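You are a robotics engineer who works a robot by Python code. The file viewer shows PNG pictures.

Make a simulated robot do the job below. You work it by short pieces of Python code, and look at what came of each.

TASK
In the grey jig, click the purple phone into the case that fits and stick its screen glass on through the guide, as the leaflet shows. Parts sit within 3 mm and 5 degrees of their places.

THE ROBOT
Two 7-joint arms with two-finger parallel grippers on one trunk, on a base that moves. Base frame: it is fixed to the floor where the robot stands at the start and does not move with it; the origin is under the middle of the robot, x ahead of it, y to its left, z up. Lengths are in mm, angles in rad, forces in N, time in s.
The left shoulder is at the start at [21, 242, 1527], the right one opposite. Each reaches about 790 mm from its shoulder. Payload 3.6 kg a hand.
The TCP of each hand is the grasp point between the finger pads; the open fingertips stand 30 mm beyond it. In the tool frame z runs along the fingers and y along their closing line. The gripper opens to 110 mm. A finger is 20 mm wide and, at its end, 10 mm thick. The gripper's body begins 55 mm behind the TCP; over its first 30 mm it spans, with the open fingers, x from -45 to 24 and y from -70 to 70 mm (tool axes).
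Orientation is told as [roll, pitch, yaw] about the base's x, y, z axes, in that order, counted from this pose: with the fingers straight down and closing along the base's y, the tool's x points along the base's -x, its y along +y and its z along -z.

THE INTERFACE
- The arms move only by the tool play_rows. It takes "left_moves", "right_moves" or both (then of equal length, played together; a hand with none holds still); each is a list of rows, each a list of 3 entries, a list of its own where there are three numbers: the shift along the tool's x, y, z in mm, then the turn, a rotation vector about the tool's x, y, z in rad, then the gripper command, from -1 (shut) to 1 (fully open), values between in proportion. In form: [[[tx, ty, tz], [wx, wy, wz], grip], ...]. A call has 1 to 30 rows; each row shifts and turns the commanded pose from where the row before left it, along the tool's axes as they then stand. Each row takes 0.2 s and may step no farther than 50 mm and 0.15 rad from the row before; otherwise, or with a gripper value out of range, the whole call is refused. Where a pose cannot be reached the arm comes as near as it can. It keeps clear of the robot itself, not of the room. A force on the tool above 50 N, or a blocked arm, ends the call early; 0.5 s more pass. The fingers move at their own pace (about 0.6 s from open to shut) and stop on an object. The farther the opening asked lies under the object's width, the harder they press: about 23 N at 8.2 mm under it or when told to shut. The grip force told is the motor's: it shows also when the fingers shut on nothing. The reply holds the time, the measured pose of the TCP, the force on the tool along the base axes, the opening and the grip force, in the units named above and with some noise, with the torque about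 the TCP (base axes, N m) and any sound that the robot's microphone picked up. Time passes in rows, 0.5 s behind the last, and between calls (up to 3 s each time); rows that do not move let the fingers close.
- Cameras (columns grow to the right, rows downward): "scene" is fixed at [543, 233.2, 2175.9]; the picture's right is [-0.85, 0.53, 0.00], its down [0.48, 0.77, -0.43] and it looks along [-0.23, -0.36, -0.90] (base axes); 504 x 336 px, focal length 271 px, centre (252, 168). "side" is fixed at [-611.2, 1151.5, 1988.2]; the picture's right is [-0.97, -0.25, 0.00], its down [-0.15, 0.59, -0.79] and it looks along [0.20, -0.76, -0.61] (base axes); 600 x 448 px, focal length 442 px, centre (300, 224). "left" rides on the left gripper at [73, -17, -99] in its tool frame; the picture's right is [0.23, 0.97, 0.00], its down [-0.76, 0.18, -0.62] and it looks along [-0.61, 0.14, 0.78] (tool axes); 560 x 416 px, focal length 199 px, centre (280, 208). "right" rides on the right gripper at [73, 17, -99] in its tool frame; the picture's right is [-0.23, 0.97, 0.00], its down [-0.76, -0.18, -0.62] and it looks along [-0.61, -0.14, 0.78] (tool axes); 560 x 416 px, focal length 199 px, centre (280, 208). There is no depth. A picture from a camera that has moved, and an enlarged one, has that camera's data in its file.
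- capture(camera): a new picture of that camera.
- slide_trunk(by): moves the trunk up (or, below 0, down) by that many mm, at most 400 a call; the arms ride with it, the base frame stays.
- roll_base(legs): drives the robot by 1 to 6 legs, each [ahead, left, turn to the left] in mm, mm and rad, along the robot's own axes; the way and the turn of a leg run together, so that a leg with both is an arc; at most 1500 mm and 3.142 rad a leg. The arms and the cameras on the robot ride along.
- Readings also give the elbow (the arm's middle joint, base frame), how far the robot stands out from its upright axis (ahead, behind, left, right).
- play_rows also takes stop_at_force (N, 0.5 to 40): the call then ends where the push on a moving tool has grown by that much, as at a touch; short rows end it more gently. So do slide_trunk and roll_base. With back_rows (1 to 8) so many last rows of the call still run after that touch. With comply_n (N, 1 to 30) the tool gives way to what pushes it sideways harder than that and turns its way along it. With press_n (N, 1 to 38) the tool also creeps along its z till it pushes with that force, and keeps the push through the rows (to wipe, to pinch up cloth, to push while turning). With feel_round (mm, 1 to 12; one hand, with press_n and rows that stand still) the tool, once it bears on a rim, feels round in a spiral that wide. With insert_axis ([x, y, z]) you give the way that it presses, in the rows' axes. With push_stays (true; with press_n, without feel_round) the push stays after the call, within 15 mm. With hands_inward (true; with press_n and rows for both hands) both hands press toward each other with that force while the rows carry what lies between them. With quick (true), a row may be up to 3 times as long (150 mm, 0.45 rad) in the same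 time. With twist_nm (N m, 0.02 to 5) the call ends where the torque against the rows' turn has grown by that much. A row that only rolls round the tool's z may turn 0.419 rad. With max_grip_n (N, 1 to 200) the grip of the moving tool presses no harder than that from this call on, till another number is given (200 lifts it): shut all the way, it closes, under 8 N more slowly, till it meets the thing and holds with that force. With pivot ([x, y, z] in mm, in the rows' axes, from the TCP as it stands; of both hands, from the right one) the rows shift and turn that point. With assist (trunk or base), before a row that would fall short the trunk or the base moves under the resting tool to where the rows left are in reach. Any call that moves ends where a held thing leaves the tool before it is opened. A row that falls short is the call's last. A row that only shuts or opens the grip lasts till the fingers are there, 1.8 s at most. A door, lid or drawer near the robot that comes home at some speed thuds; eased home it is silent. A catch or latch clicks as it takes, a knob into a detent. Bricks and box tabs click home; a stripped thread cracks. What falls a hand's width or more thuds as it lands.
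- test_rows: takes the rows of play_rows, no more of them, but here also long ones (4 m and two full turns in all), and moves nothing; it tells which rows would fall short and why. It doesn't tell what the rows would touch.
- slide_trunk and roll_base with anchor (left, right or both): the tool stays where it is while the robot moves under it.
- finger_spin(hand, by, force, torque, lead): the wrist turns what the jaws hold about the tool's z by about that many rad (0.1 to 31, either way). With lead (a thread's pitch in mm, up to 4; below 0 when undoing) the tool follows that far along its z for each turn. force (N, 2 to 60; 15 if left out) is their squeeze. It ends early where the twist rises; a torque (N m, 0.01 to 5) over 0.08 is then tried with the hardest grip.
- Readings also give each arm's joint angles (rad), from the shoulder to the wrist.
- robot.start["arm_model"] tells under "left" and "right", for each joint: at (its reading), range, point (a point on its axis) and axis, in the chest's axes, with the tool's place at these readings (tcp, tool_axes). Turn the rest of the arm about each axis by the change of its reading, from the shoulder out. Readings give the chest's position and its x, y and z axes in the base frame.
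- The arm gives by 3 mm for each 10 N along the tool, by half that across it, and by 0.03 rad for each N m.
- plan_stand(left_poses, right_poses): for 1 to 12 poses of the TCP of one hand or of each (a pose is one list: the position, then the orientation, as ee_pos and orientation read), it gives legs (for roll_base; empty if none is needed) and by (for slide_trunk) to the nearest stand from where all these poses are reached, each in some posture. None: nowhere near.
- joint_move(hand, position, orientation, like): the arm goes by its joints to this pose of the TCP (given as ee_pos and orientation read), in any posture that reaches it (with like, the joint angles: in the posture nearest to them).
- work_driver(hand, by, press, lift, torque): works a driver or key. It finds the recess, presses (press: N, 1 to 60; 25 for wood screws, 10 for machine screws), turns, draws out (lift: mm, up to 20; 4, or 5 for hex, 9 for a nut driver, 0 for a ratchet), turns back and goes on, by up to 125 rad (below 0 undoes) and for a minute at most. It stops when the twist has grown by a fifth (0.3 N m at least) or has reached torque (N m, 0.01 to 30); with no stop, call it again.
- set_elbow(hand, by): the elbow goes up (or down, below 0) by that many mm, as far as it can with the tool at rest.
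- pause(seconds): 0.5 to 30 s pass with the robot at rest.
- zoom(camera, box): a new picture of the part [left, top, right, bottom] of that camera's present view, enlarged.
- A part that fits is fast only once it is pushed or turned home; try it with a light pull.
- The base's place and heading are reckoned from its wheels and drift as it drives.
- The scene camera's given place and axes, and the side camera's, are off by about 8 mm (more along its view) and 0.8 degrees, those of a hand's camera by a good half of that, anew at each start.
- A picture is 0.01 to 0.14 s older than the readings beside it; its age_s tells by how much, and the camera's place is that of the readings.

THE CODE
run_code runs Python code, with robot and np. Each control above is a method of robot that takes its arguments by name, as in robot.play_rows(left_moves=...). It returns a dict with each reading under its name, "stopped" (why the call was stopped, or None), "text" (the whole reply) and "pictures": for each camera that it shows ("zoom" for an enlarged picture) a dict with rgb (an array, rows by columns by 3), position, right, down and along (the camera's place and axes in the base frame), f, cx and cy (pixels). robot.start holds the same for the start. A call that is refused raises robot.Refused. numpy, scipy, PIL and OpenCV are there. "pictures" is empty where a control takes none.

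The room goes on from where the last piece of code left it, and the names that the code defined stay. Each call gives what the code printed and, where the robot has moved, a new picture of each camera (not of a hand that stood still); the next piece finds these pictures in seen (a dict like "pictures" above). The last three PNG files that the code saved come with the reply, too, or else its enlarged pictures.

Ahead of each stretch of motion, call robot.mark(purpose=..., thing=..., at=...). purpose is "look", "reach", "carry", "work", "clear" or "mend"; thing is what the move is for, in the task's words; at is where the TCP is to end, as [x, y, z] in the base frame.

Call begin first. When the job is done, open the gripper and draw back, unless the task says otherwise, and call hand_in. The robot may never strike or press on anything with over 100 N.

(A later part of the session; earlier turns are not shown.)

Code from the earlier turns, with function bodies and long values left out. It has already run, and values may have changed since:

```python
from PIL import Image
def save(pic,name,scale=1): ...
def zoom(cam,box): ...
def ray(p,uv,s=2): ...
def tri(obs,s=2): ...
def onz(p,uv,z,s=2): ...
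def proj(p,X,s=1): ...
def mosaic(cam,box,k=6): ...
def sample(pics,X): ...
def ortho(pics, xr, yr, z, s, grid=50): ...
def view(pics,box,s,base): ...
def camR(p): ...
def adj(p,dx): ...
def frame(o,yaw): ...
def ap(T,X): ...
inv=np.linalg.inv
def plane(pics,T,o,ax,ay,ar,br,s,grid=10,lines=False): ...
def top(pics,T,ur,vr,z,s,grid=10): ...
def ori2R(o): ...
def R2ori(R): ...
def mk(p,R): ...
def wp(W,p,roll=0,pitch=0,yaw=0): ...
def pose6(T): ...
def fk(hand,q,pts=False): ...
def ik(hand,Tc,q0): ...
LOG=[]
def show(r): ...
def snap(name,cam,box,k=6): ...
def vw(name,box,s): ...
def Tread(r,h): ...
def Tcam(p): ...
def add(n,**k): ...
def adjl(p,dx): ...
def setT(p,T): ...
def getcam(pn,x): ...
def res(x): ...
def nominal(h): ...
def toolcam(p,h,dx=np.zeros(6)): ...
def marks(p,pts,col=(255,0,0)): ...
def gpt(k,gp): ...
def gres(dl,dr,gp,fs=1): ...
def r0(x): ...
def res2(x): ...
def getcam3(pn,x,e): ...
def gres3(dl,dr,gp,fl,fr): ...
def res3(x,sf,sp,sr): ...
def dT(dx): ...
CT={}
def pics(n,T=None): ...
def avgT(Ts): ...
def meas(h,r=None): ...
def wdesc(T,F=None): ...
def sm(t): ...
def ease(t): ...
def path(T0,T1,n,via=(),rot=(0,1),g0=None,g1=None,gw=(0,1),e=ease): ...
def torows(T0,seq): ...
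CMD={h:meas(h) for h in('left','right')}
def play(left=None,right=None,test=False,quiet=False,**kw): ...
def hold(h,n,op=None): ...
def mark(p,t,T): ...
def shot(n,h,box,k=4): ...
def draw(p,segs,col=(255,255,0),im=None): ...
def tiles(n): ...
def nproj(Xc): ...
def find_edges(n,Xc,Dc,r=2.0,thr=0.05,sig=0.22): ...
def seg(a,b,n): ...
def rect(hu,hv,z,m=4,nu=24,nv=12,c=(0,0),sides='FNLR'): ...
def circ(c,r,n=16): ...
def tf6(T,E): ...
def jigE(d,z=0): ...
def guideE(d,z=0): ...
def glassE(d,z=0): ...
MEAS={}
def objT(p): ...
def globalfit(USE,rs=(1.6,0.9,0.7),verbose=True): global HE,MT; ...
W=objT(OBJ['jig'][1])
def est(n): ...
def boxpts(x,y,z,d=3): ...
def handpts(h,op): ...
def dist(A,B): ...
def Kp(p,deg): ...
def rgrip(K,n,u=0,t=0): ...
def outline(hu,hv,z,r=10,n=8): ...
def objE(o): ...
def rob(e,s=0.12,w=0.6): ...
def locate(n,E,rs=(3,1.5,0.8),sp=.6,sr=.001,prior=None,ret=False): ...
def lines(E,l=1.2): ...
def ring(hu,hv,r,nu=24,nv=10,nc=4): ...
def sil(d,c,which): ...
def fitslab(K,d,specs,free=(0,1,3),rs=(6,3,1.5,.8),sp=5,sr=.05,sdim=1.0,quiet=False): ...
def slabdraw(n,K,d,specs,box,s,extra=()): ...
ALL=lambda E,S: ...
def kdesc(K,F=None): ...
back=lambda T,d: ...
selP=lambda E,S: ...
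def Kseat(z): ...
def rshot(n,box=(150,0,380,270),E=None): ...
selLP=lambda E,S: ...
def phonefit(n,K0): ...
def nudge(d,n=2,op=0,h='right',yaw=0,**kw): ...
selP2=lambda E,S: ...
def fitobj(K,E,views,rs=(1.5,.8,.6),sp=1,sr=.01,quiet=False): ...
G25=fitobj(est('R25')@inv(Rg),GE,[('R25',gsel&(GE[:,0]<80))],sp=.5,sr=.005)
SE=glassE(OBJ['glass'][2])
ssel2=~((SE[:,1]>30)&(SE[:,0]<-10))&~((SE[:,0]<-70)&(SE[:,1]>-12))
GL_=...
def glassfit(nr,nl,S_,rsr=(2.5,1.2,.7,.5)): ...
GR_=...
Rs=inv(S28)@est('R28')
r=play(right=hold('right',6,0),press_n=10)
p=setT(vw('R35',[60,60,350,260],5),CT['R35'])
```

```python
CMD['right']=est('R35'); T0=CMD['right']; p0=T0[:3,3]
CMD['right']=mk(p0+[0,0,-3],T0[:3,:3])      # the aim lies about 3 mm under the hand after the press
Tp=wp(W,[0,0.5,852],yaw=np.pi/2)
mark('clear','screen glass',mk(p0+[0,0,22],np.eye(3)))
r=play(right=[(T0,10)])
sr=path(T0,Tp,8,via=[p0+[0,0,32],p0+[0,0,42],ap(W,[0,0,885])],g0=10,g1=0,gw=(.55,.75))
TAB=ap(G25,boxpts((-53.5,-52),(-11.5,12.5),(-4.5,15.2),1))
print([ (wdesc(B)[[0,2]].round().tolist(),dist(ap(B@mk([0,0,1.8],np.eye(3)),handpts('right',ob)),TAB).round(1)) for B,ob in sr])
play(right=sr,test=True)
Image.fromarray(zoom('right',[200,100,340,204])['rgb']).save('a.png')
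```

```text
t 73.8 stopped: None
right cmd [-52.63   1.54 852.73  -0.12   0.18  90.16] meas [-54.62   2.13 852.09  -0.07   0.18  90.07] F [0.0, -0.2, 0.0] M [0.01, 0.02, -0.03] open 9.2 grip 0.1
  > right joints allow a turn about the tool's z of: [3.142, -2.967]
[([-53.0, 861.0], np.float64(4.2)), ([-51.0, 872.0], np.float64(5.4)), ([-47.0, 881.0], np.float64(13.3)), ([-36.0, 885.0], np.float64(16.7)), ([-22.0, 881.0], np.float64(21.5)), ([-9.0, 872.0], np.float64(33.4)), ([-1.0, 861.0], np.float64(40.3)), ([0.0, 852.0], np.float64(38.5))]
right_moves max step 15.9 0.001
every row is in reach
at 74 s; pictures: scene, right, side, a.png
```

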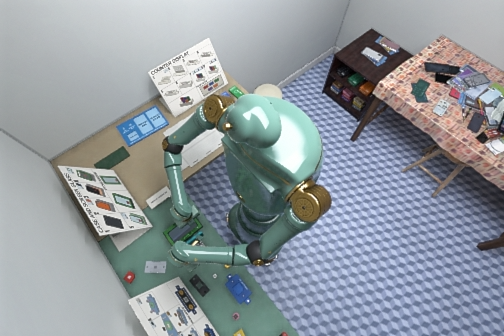

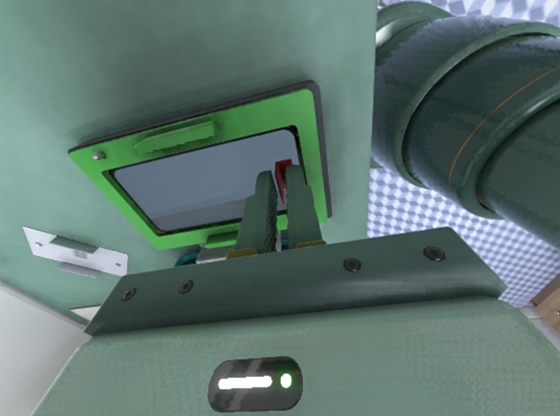

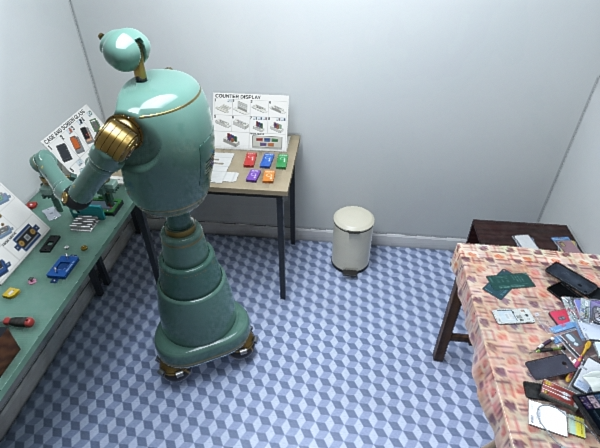

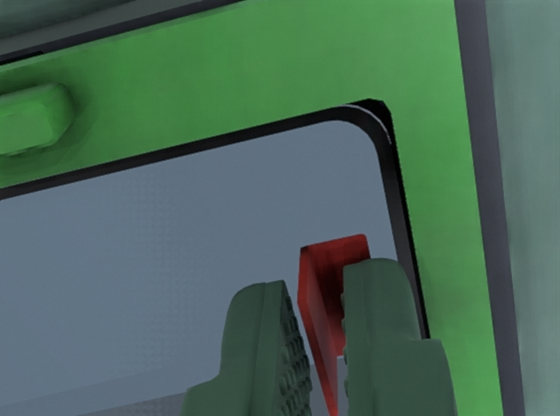

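```python
sr=[(B,10) for B,_ in sr]
mark('reach','screen glass',Tp)
r=play(right=sr)
mark('work','screen glass',wp(W,[0,.5,848.2]))
r=play(right=hold('right',7,10),press_n=20)
print(r.get('right_mean force'))
shot('R36','right',[60,60,440,290],5); MEAS['R36']=est('R36'); shot('L36','left',[0,0,190,170],6)
Image.fromarray(vw('R36',[100,60,440,290],4)['rgb']).save('a.png')
Image.fromarray(vw('L36',[0,0,190,170],6)['rgb']).save('b.png')
```

```text
t 75.9 stopped: None
right cmd [  0.    0.5 852.    0.    0.   90. ] meas [ -0.11  -0.02 851.42   0.32  -0.1   90.01] F [-0.1, 0.3, -0.2] M [0.04, 0.02, 0.0] open 9.2 grip 0.0
  > right joints allow a turn about the tool's z of: [3.316, -2.793]
t 77.4 stopped: None
right cmd [  0.    0.5 852.    0.    0.   90. ] meas [ -0.63   0.79 848.48   0.18  -0.1   90.03] F [-3.0, -3.8, 20.2] M [-0.15, 0.06, -0.05] open 9.1 grip 0.0
  > right joints allow a turn about the tool's z of: [3.316, -2.793]
[-2.8, -3.1, 16.42]
at 77 s; pictures: scene, right, side, a.png, b.png
```

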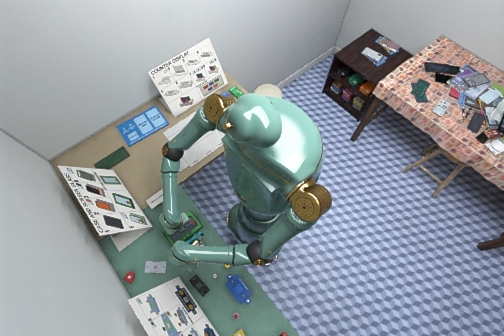

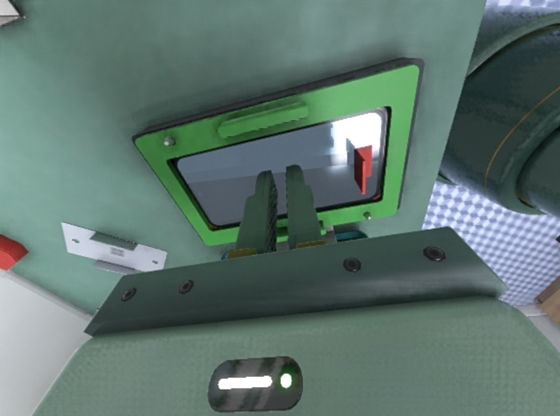

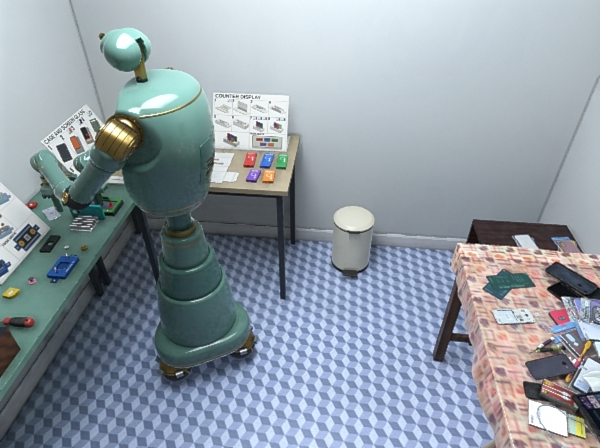

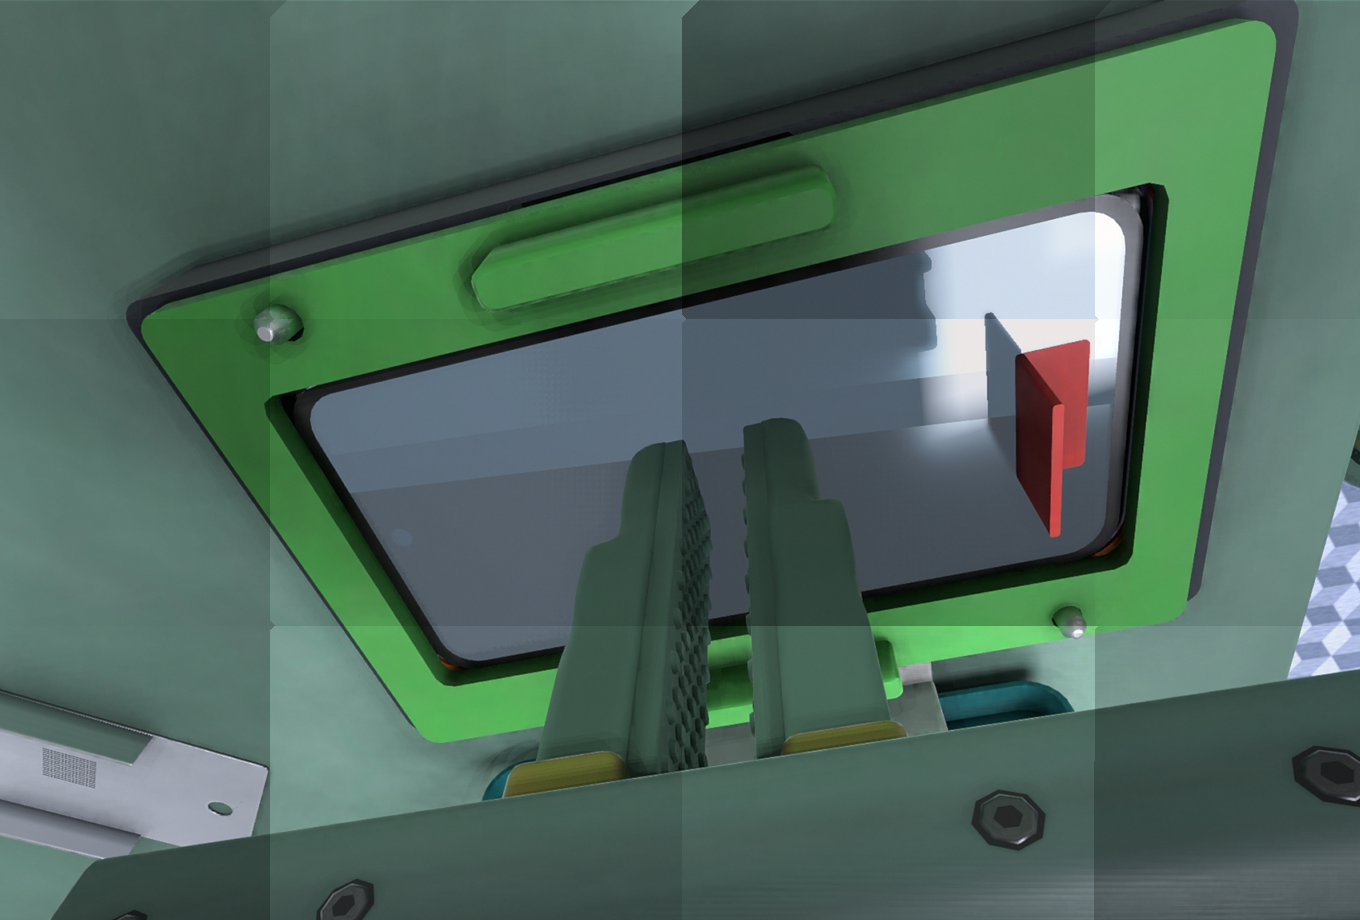

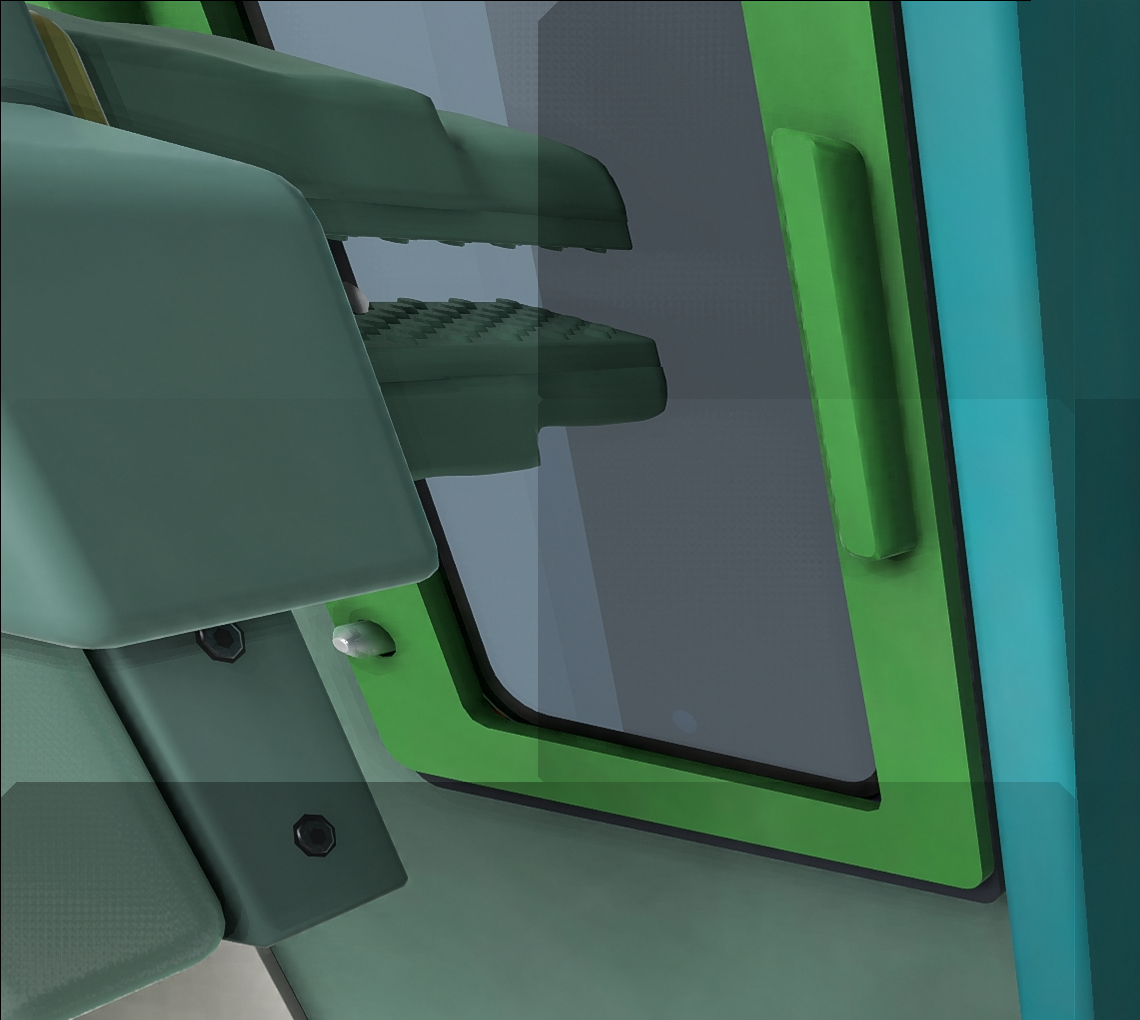

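```python
T0=meas('right'); p0=T0[:3,3]
CMD['right']=mk(p0+[0,0,-7.5],T0[:3,:3])
Th=mk(est('R35')[:3,3]+[0,0,21],wp(W,[0,0,0],yaw=np.radians(90.1))[:3,:3])
mark('reach','screen glass',Th)
sr=path(CMD['right'],Th,7,via=[p0+[0,0,25],ap(W,[-10,1,885]),ap(W,[-52,1.5,885])],g0=10,g1=15,gw=(.3,.6))
print([ (wdesc(B)[[0,2]].round().tolist(),float(dist(ap(B@mk([0,0,1.8],np.eye(3)),handpts('right',ob)),TAB).round(1))) for B,ob in sr])
r=play(right=sr)
shot('R37','right',[60,60,400,270],6); MEAS['R37']=est('R37'); shot('L37','left',[0,0,190,170],6)
locate('R37',tf6(G25,GR_),rs=(2.5,1.2,.7,.5),sp=1.5,sr=.001)
Image.fromarray(vw('R37',[90,70,380,260],5)['rgb']).save('a.png')
Image.fromarray(top(pics('R37'),G25,(-72,-40),(-20,20),15.1,16,2)).save('b.png')
```

```text
[([-1.0, 851.0], 32.6), ([-4.0, 865.0], 32.3), ([-13.0, 875.0], 23.4), ([-28.0, 881.0], 14.4), ([-42.0, 880.0], 12.7), ([-51.0, 877.0], 10.5), ([-53.0, 874.0], 8.9)]
t 79.3 stopped: None
right cmd [-52.63   1.54 873.73   0.     0.    90.1 ] meas [-53.11   2.24 873.92   0.    -0.01  89.93] F [0.6, 0.2, 0.3] M [0.01, 0.04, -0.01] open 14.2 grip 0.0
  > right joints allow a turn about the tool's z of: [3.491, -2.967]
R37 shift [ 1.53 -1.15  1.23] mrad [ 0.45 -0.11 -2.69] n 65 inl 60 TCP [-51.96   0.71 872.69  -0.02  -0.01  90.08]
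at 79 s; pictures: scene, right, side, a.png, b.png
```

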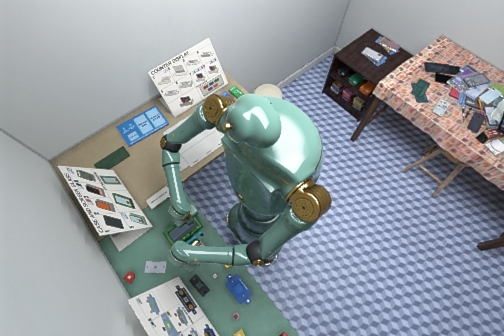

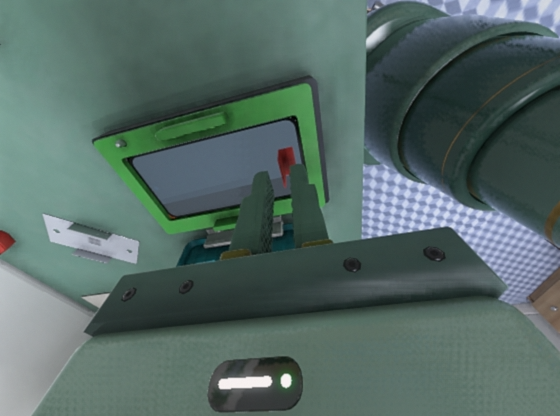

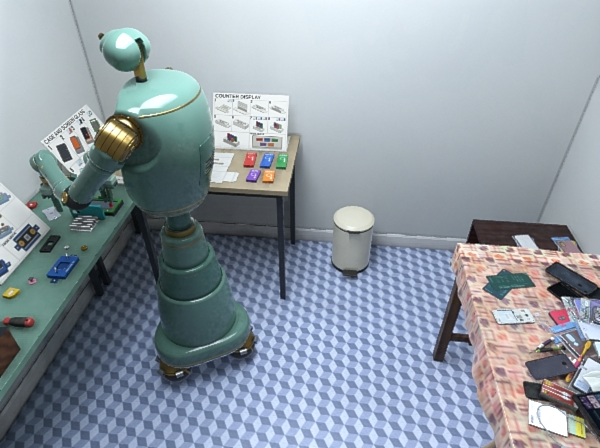

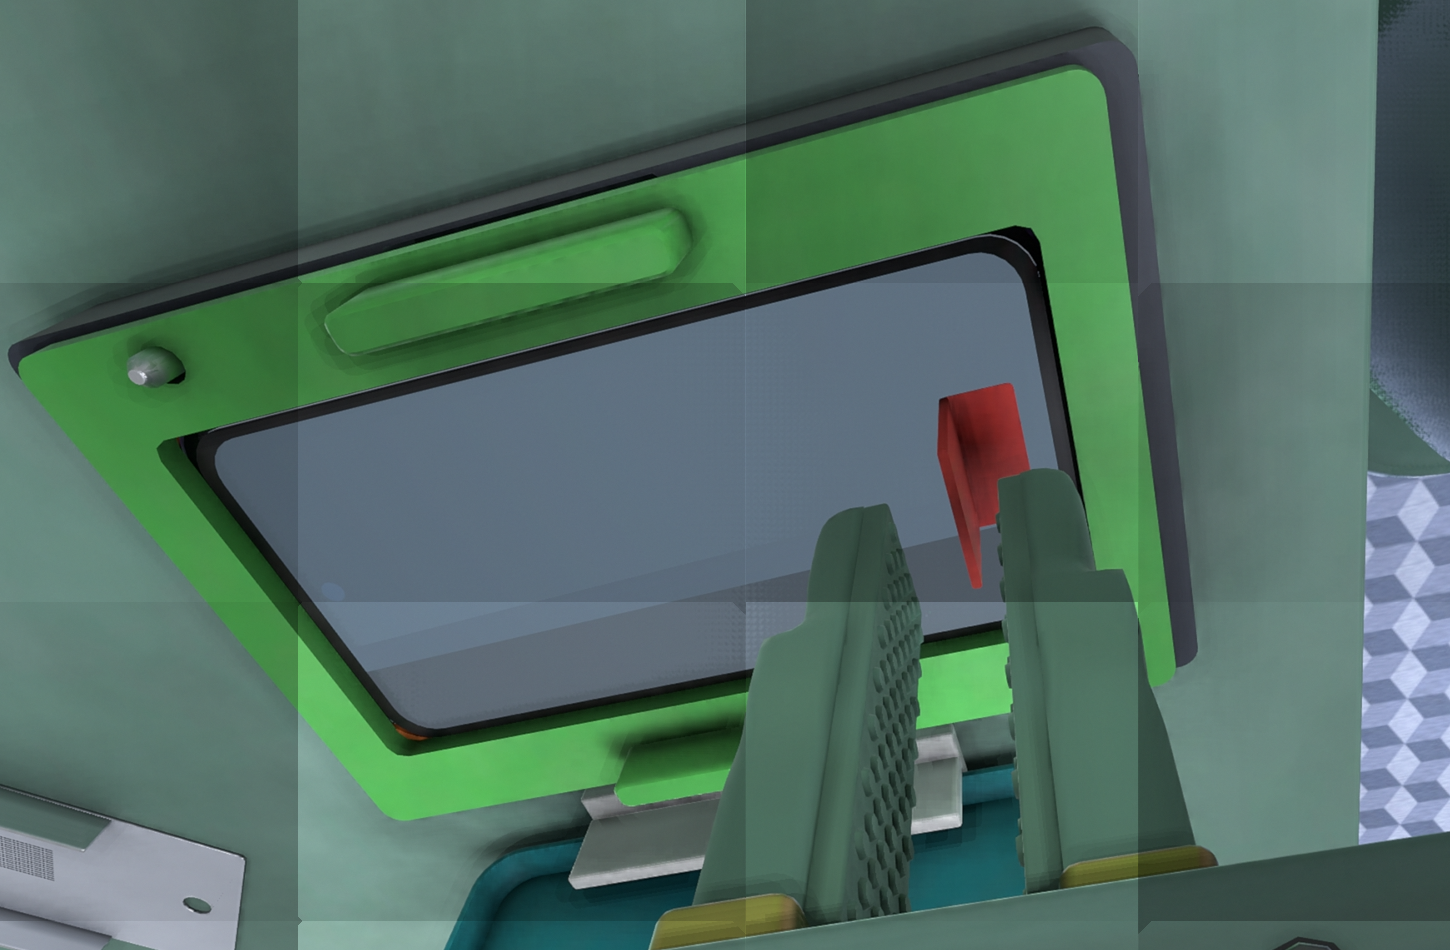

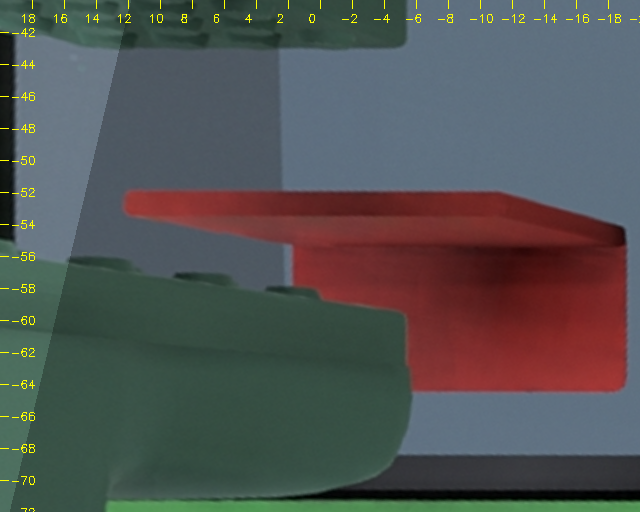

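```python
T0=CMD['right']; TG=mk(T0[:3,3]+W[:3,:3]@np.array([-.4,0,-18.3]),T0[:3,:3])
mark('reach','screen glass',TG)
r=play(right=path(T0,TG,3,g0=15,g1=9)+[(TG,0)])
shot('R38','right',[60,60,350,260],6); MEAS['R38']=est('R38'); shot('L38','left',[0,0,190,170],6)
mark('work','screen glass',mk(TG[:3,3]+[0,0,3],np.eye(3)))
T1=mk(TG[:3,3]+[0,0,3.2],TG[:3,:3])
r=play(right=path(TG,T1,3,g0=0,e=lambda t:t)+[(T1,0)]*3,stop_at_force=4); print(r.get('right_mean force'))
shot('R39','right',[60,60,350,260],6); MEAS['R39']=est('R39'); shot('L39','left',[0,0,190,170],6)
Image.fromarray(np.vstack([vw(n,[60,70,350,260],4)['rgb'] for n in('R38','R39')])).save('a.png')
Image.fromarray(np.hstack([vw(n,[20,0,190,170],5)['rgb'] for n in('L38','L39')])).save('b.png')
```

```text
t 81.0 stopped: None
right cmd [-53.03   1.54 855.43   0.     0.    90.1 ] meas [-53.58   1.69 855.06   0.11   0.02  89.9 ] F [-0.1, -1.1, 0.7] M [0.04, 0.0, 0.01] open 0.7 grip 22.4
  > right joints allow a turn about the tool's z of: [3.142, -2.967]
t 82.3 stopped: None
right cmd [-53.03   1.54 858.63   0.     0.    90.1 ] meas [-52.43   1.56 858.37   0.13  -0.03  89.94] F [-0.3, -0.6, -0.2] M [0.02, 0.0, 0.0] open 0.7 grip 22.0
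  > right joints allow a turn about the tool's z of: [3.142, -2.967]
[-0.23, 0.07, -0.1]
at 82 s; pictures: scene, right, side, a.png, b.png
```

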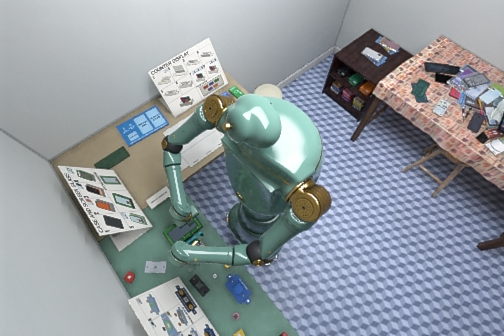

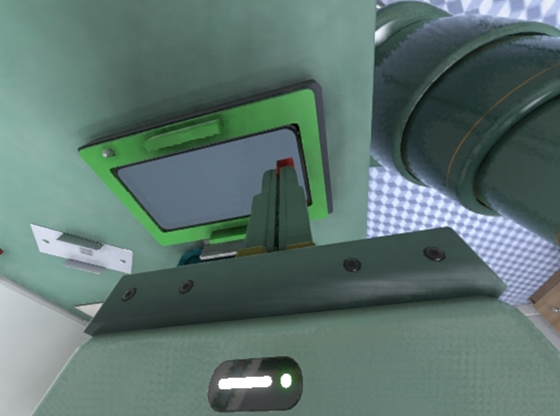

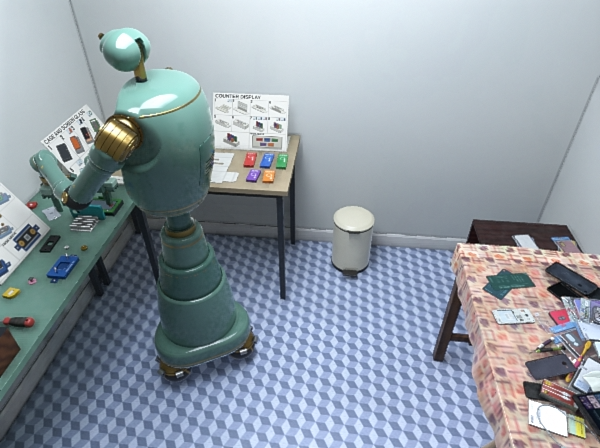

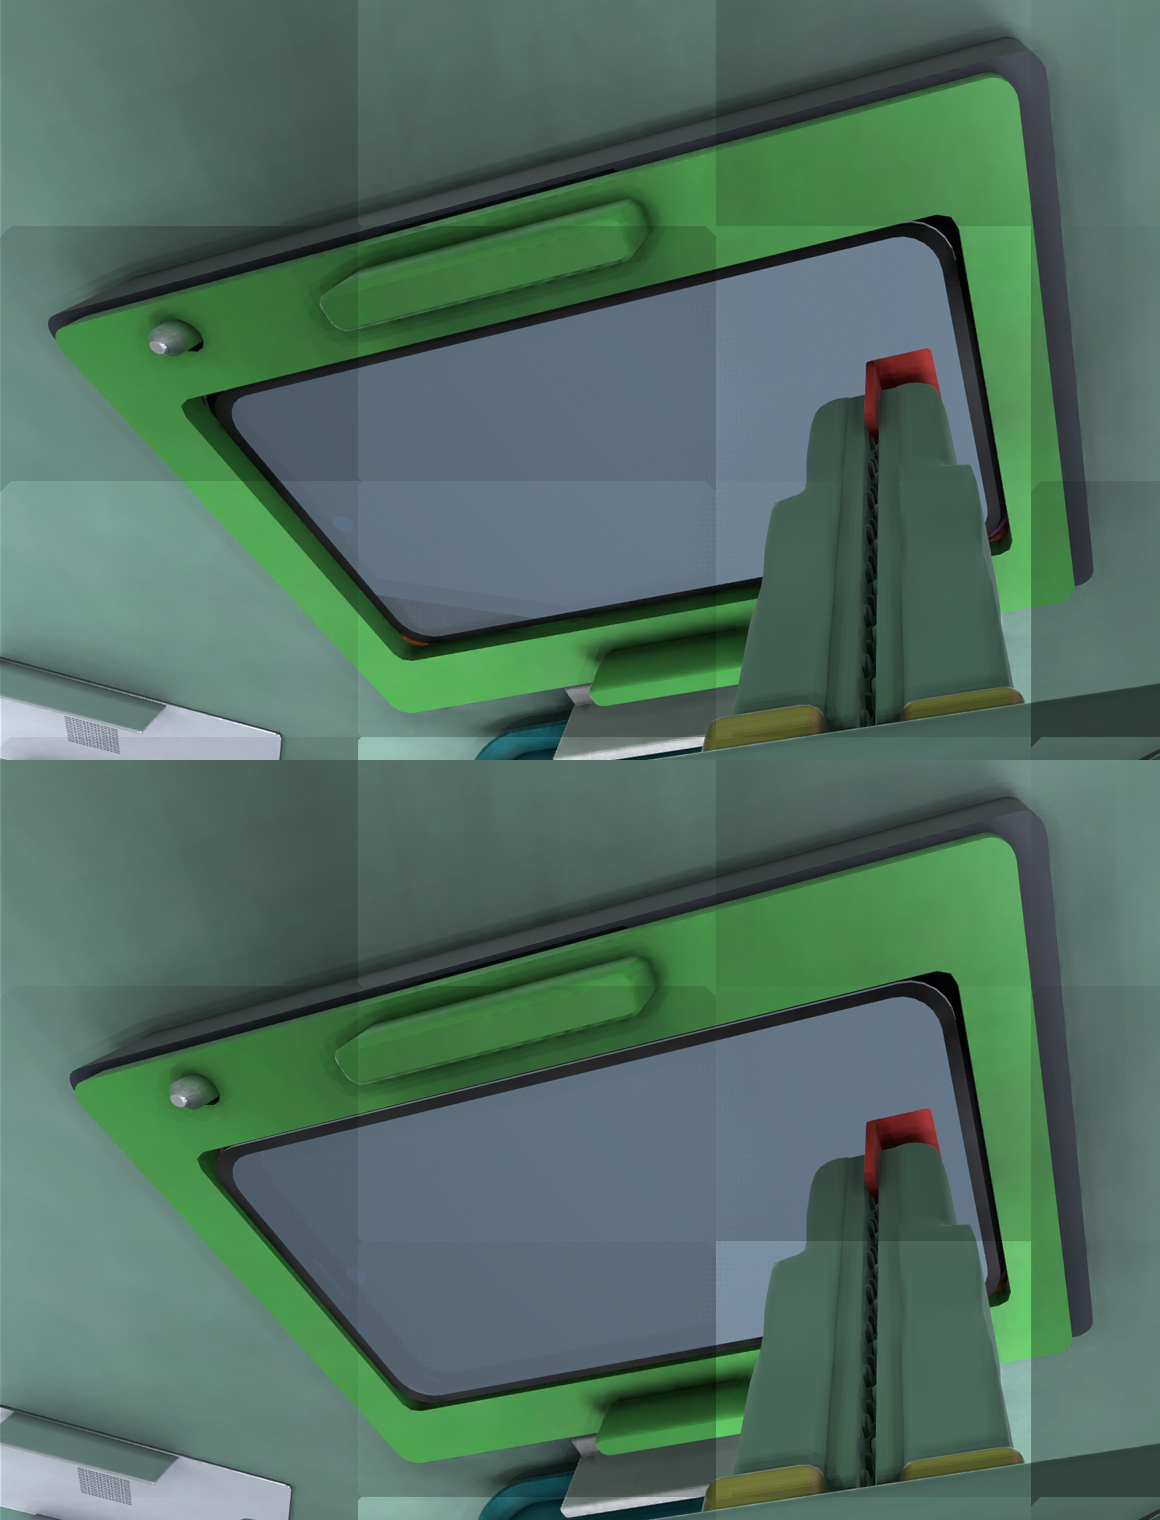

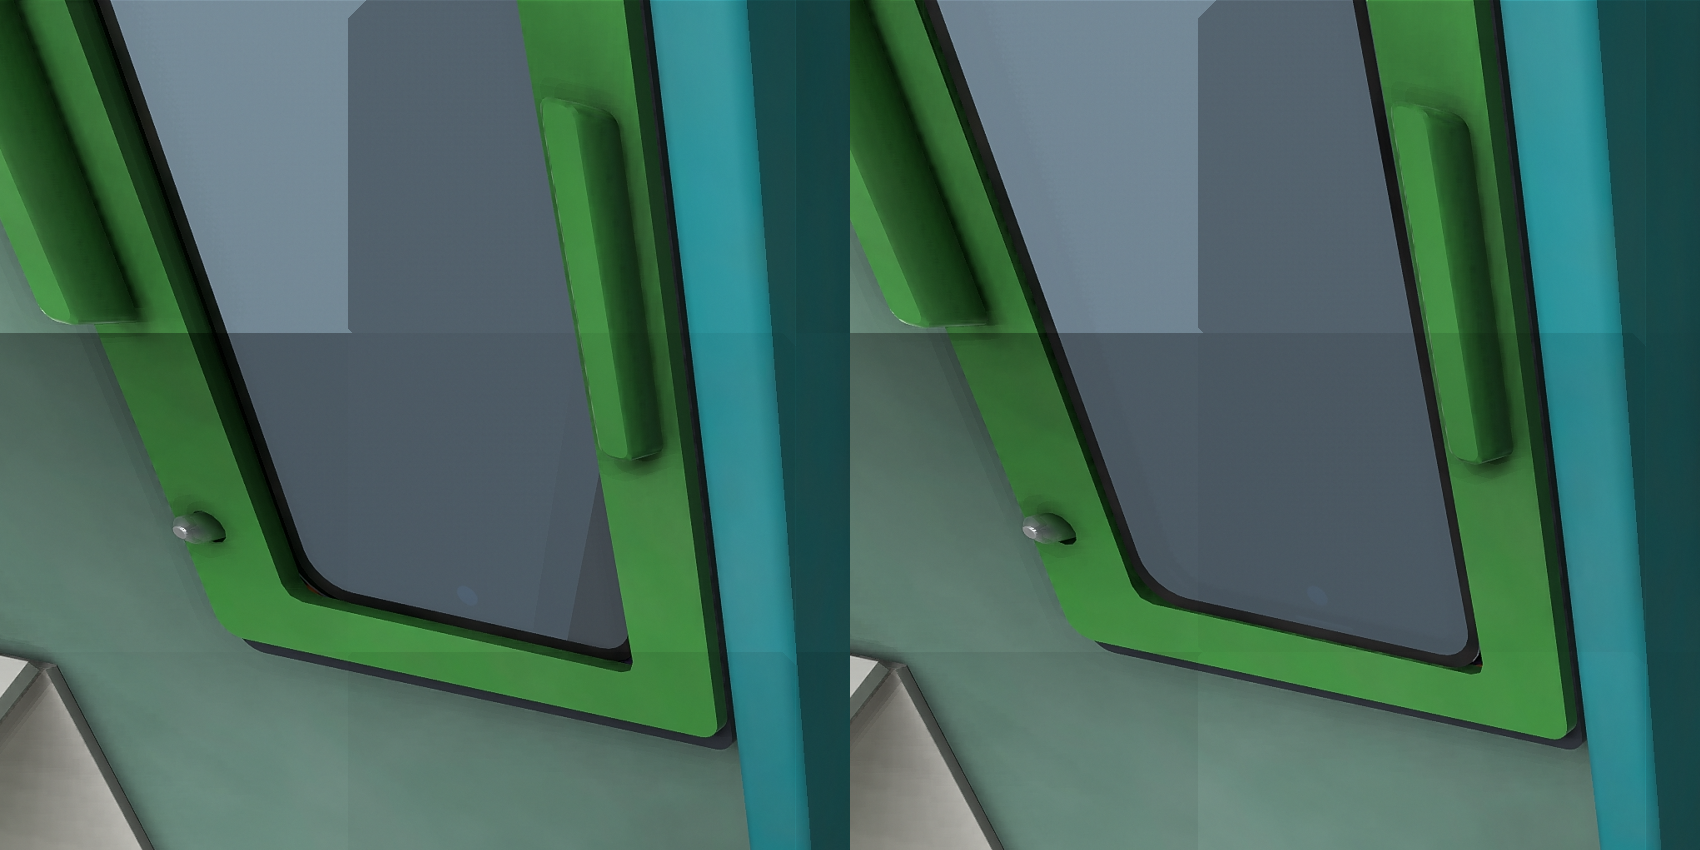

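```python
for n in('R38','R39'):
    locate(n,tf6(G25,GR_),rs=(2.5,1.2,.7,.5),sp=1.5,sr=.001)
S39=fitobj(G25@mk([0,.4,-1.5],np.eye(3)),SE,[('R39',ssel2)],rs=(1.2,.7,.5),sp=1,sr=.005); print('glass in guide',kdesc(S39,G25),'TCP in glass',wdesc(est('R39'),S39))
for n in('L38','L39'):
    CT[n]=CT['L24'].copy(); locate(n,tf6(G25,GL_),rs=(1.2,.7,.5),sp=.7,sr=.0007)
ims=[top(pics(n),G25,(52,90),(-55,55),-4.6,10,2) for n in('L39','R39')]
Image.fromarray(np.vstack(ims)).save('a.png')
ims=[top(pics(n),G25,(-90,90),(-55,55),-4.6,4,10) for n in('R34','R35','R37','R38')]
Image.fromarray(np.hstack(ims)).save('b.png')
for r_ in LOG[-9:]: print(r_['time'],[l for l in r_['text'].split('\n') if 'heard' in l or 'stopped' in l], r_['right_contact_force'],r_['right_wrist_torque'])
```

```text
R38 shift [ 1.08 -1.48  0.86] mrad [ 0.63  0.2  -2.95] n 69 inl 68 TCP [-52.1    0.6  854.2    0.07   0.03  90.07]
R39 shift [ 1.61 -0.46  0.48] mrad [ 0.28  0.09 -0.98] n 69 inl 68 TCP [-51.98  -0.05 857.89   0.11  -0.03  90.  ]
shift [ 0.53 -0.43  0.32] [ 0.32  0.14 -0.19] sd [0.1  0.09 0.24] [0.15 0.2  0.07] [(44, 40)]
glass in guide [ 0.53 -0.03 -1.18  0.32  0.15 -0.19] TCP in glass [-52.8   -0.07  38.14  -0.04   0.32  89.98]
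L38 shift [0.02 0.11 0.68] mrad [-0.17  0.27 -0.6 ] n 54 inl 52 TCP [ 39.57 177.16 953.33  -0.39   0.39   0.06]
L39 shift [0.44 0.12 0.79] mrad [-0.16  0.38 -0.62] n 54 inl 54 TCP [ 39.14 177.17 953.22  -0.39   0.4    0.06]
70.0 [] [0.7, -0.1, 0.3] [-0.01, 0.04, -0.01]
71.7 [] [-0.1, -0.1, 1.0] [0.01, -0.01, 0.01]
73.0 [] [-1.2, 0.1, 8.4] [-0.04, 0.0, -0.03]
73.8 [] [0.0, -0.2, 0.0] [0.01, 0.02, -0.03]
75.9 [] [-0.1, 0.3, -0.2] [0.04, 0.02, 0.0]
77.4 [] [-3.0, -3.8, 20.2] [-0.15, 0.06, -0.05]
79.3 [] [0.6, 0.2, 0.3] [0.01, 0.04, -0.01]
81.0 [] [-0.1, -1.1, 0.7] [0.04, 0.0, 0.01]
82.3 [] [-0.3, -0.6, -0.2] [0.02, 0.0, 0.0]
at 82 s; pictures: a.png, b.png
```

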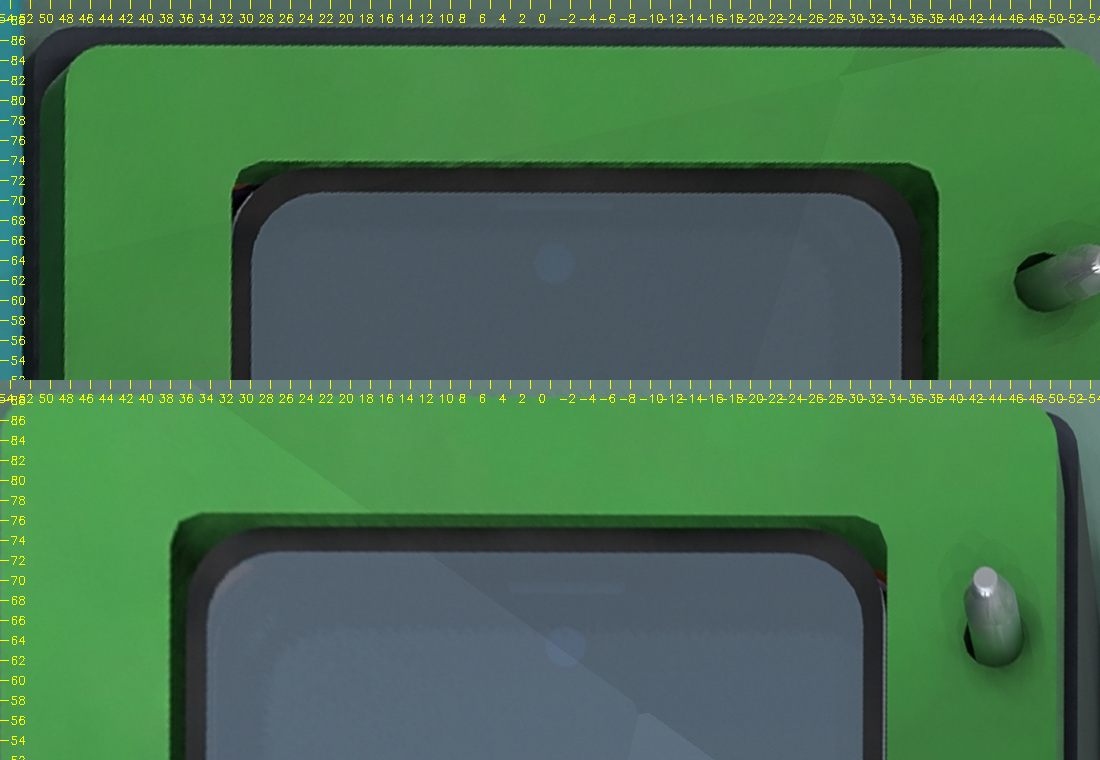

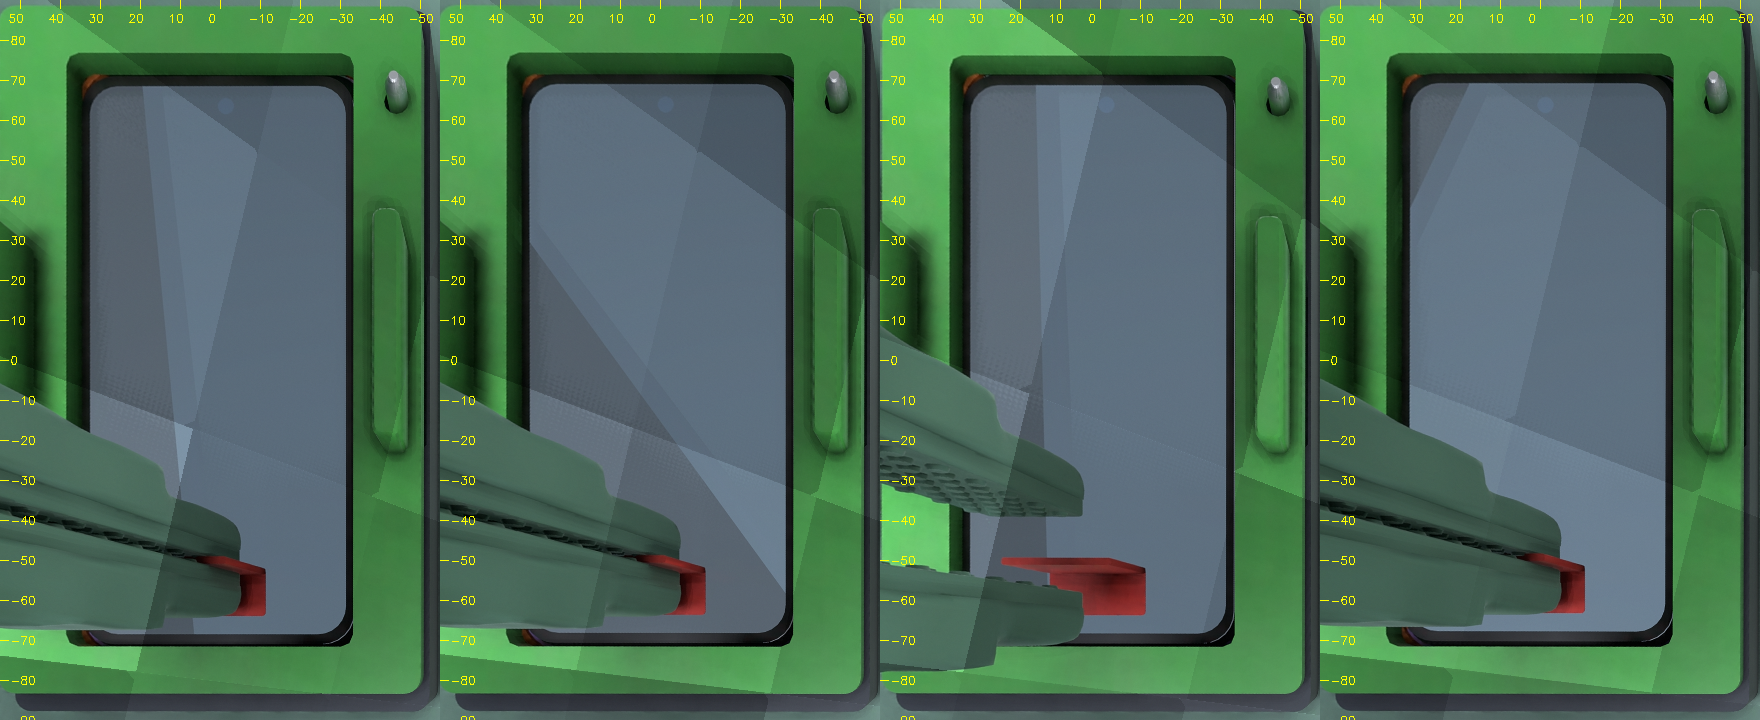

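```python
Rs=inv(S39)@est('R39')
mark('mend','screen glass',mk(est('R39')[:3,3]+[0,0,-3.6],np.eye(3)))
r=nudge([-.5,-.7,-3.4],4,stop_at_force=4)
shot('R40','right',[60,60,350,260],6); MEAS['R40']=est('R40')
r=play(right=hold('right',10,0),press_n=20); print(r.get('right_mean force'))
shot('R41','right',[60,60,350,260],6); MEAS['R41']=est('R41'); shot('L41','left',[0,0,190,170],6)
for n in('R40','R41'):
    locate(n,tf6(G25,GR_),rs=(2.5,1.2,.7,.5),sp=1.5,sr=.001); print('glass in guide',kdesc(est(n)@inv(Rs),G25))
Image.fromarray(np.hstack([top(pics(n),G25,(-90,90),(-55,55),-4.6,5,10) for n in('R40','R41')])).save('a.png')
```

```text
t 83.4 stopped: None
right cmd [-53.53   0.84 855.23   0.     0.    90.1 ] meas [-53.49   0.03 855.42   0.07  -0.02  89.92] F [-0.1, 0.0, 0.1] M [-0.02, -0.01, -0.01] open 0.7 grip 22.5
  > right joints allow a turn about the tool's z of: [3.142, -2.967]
t 85.6 stopped: None
right cmd [-53.53   0.84 855.23   0.     0.    90.1 ] meas [-52.41   0.55 854.01  -0.22   0.01  89.99] F [-1.9, -2.1, 19.0] M [-0.08, 0.0, 0.0] open 0.7 grip 22.2
  > right joints allow a turn about the tool's z of: [3.665, -2.967]
  > heard: pop
[-1.61, -2.56, 18.27]
R40 shift [ 0.63 -0.67  1.11] mrad [ 0.43  0.22 -2.74] n 69 inl 69 TCP [-52.82  -0.61 854.3    0.05  -0.    90.08]
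glass in guide [-0.27 -0.53 -4.7   0.29  0.08 -0.11]
R41 shift [ 0.6  -0.13  0.65] mrad [ 0.06  0.13 -2.03] n 69 inl 69 TCP [-52.28  -0.05 853.36  -0.23   0.02  90.11]
glass in guide [ 0.46  0.04 -5.4   0.27 -0.19 -0.08]
at 86 s; pictures: scene, right, side, a.png
```

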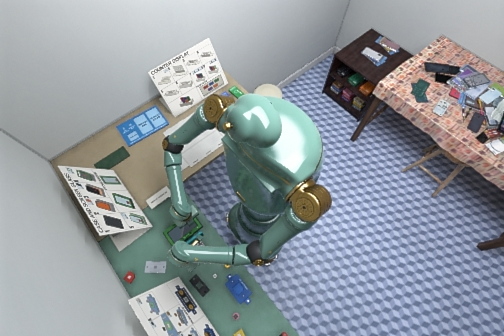

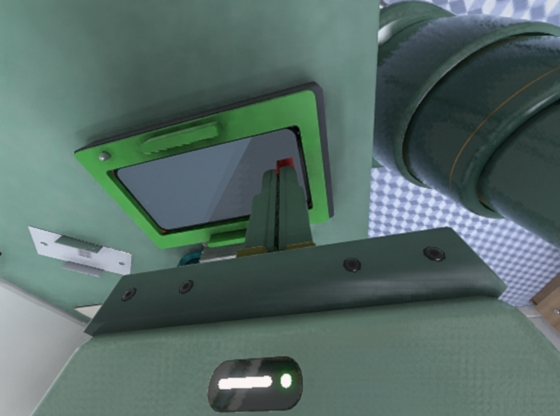

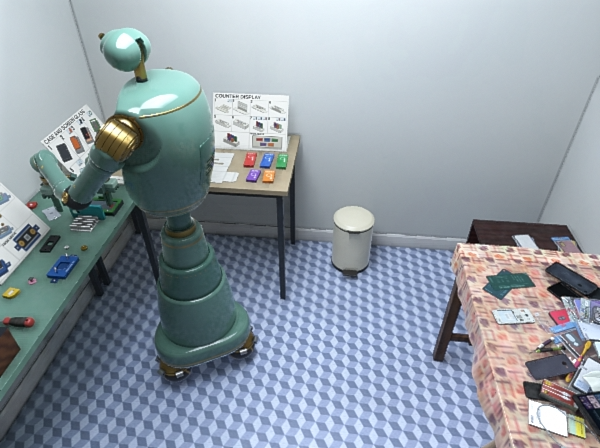

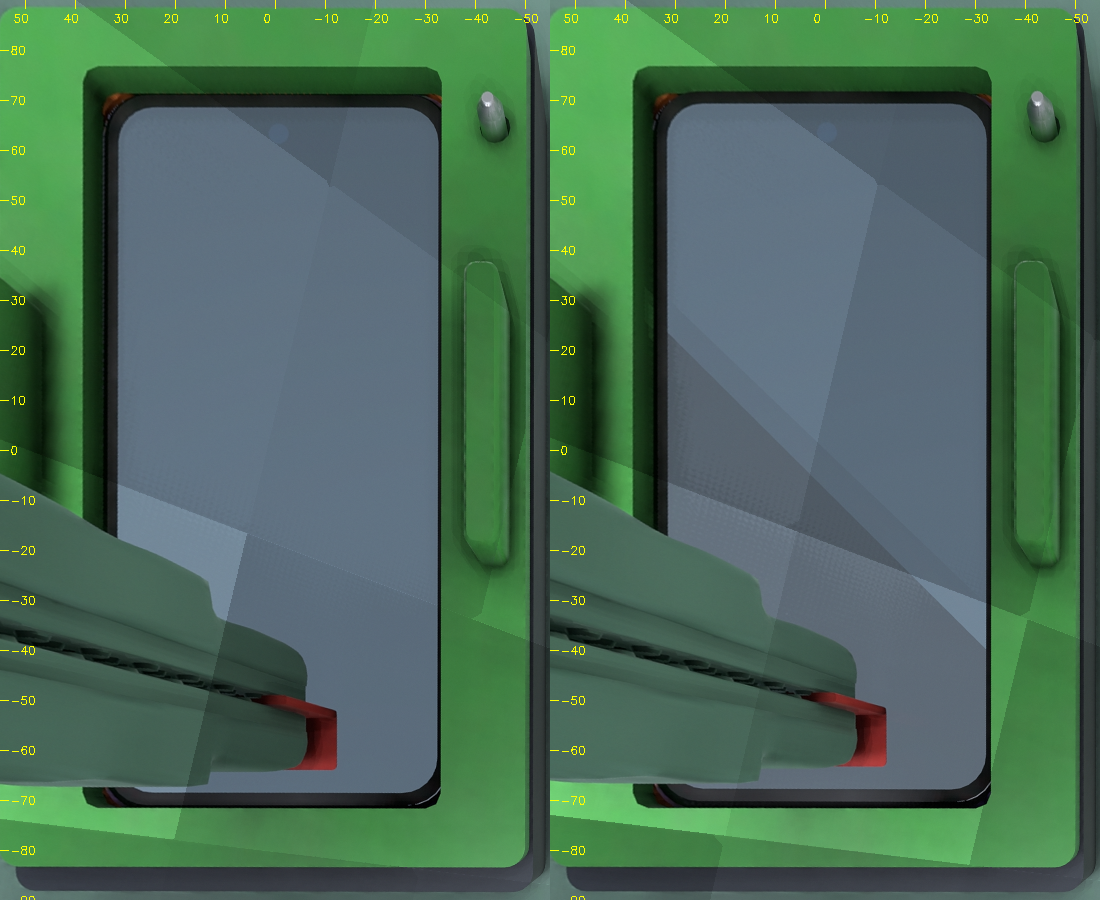

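```python
mark('work','screen glass',est('R40'))
T0=CMD['right']; T1=mk(T0[:3,3]+[0,0,6.3],T0[:3,:3])
r=play(right=path(T0,T1,3,g0=0,e=lambda t:t)+[(T1,0)]*3); print(r.get('right_mean force'))
shot('R42','right',[60,60,350,260],6); MEAS['R42']=est('R42'); shot('L42','left',[0,0,190,170],6)
locate('R42',tf6(G25,GR_),rs=(2.5,1.2,.7,.5),sp=1.5,sr=.001); print('glass in guide',kdesc(est('R42')@inv(Rs),G25))
Image.fromarray(np.hstack([top(pics(n),G25,(-90,90),(-55,55),-4.6,5,10) for n in('R40','R41','R42')])).save('a.png')
Image.fromarray(np.hstack([vw(n,[20,0,190,170],5)['rgb'] for n in('L41','L42')])).save('b.png')
```

```text
t 86.9 stopped: None
right cmd [-53.53   0.84 861.53   0.     0.    90.1 ] meas [-52.92   0.22 853.94   0.03  -0.09  90.  ] F [-0.1, 0.3, 3.0] M [0.01, -0.02, 0.01] open 0.7 grip 21.9
  > right joints allow a turn about the tool's z of: [3.142, -2.967]
[-0.36, 1.14, 3.31]
R42 shift [ 0.53 -0.8   0.12] mrad [ 0.6   0.22 -2.58] n 69 inl 69 TCP [-52.12  -0.31 853.82  -0.    -0.07  90.15]
glass in guide [ 0.46 -0.12 -5.14  0.36  0.03 -0.03]
at 87 s; pictures: scene, side, a.png, b.png
```

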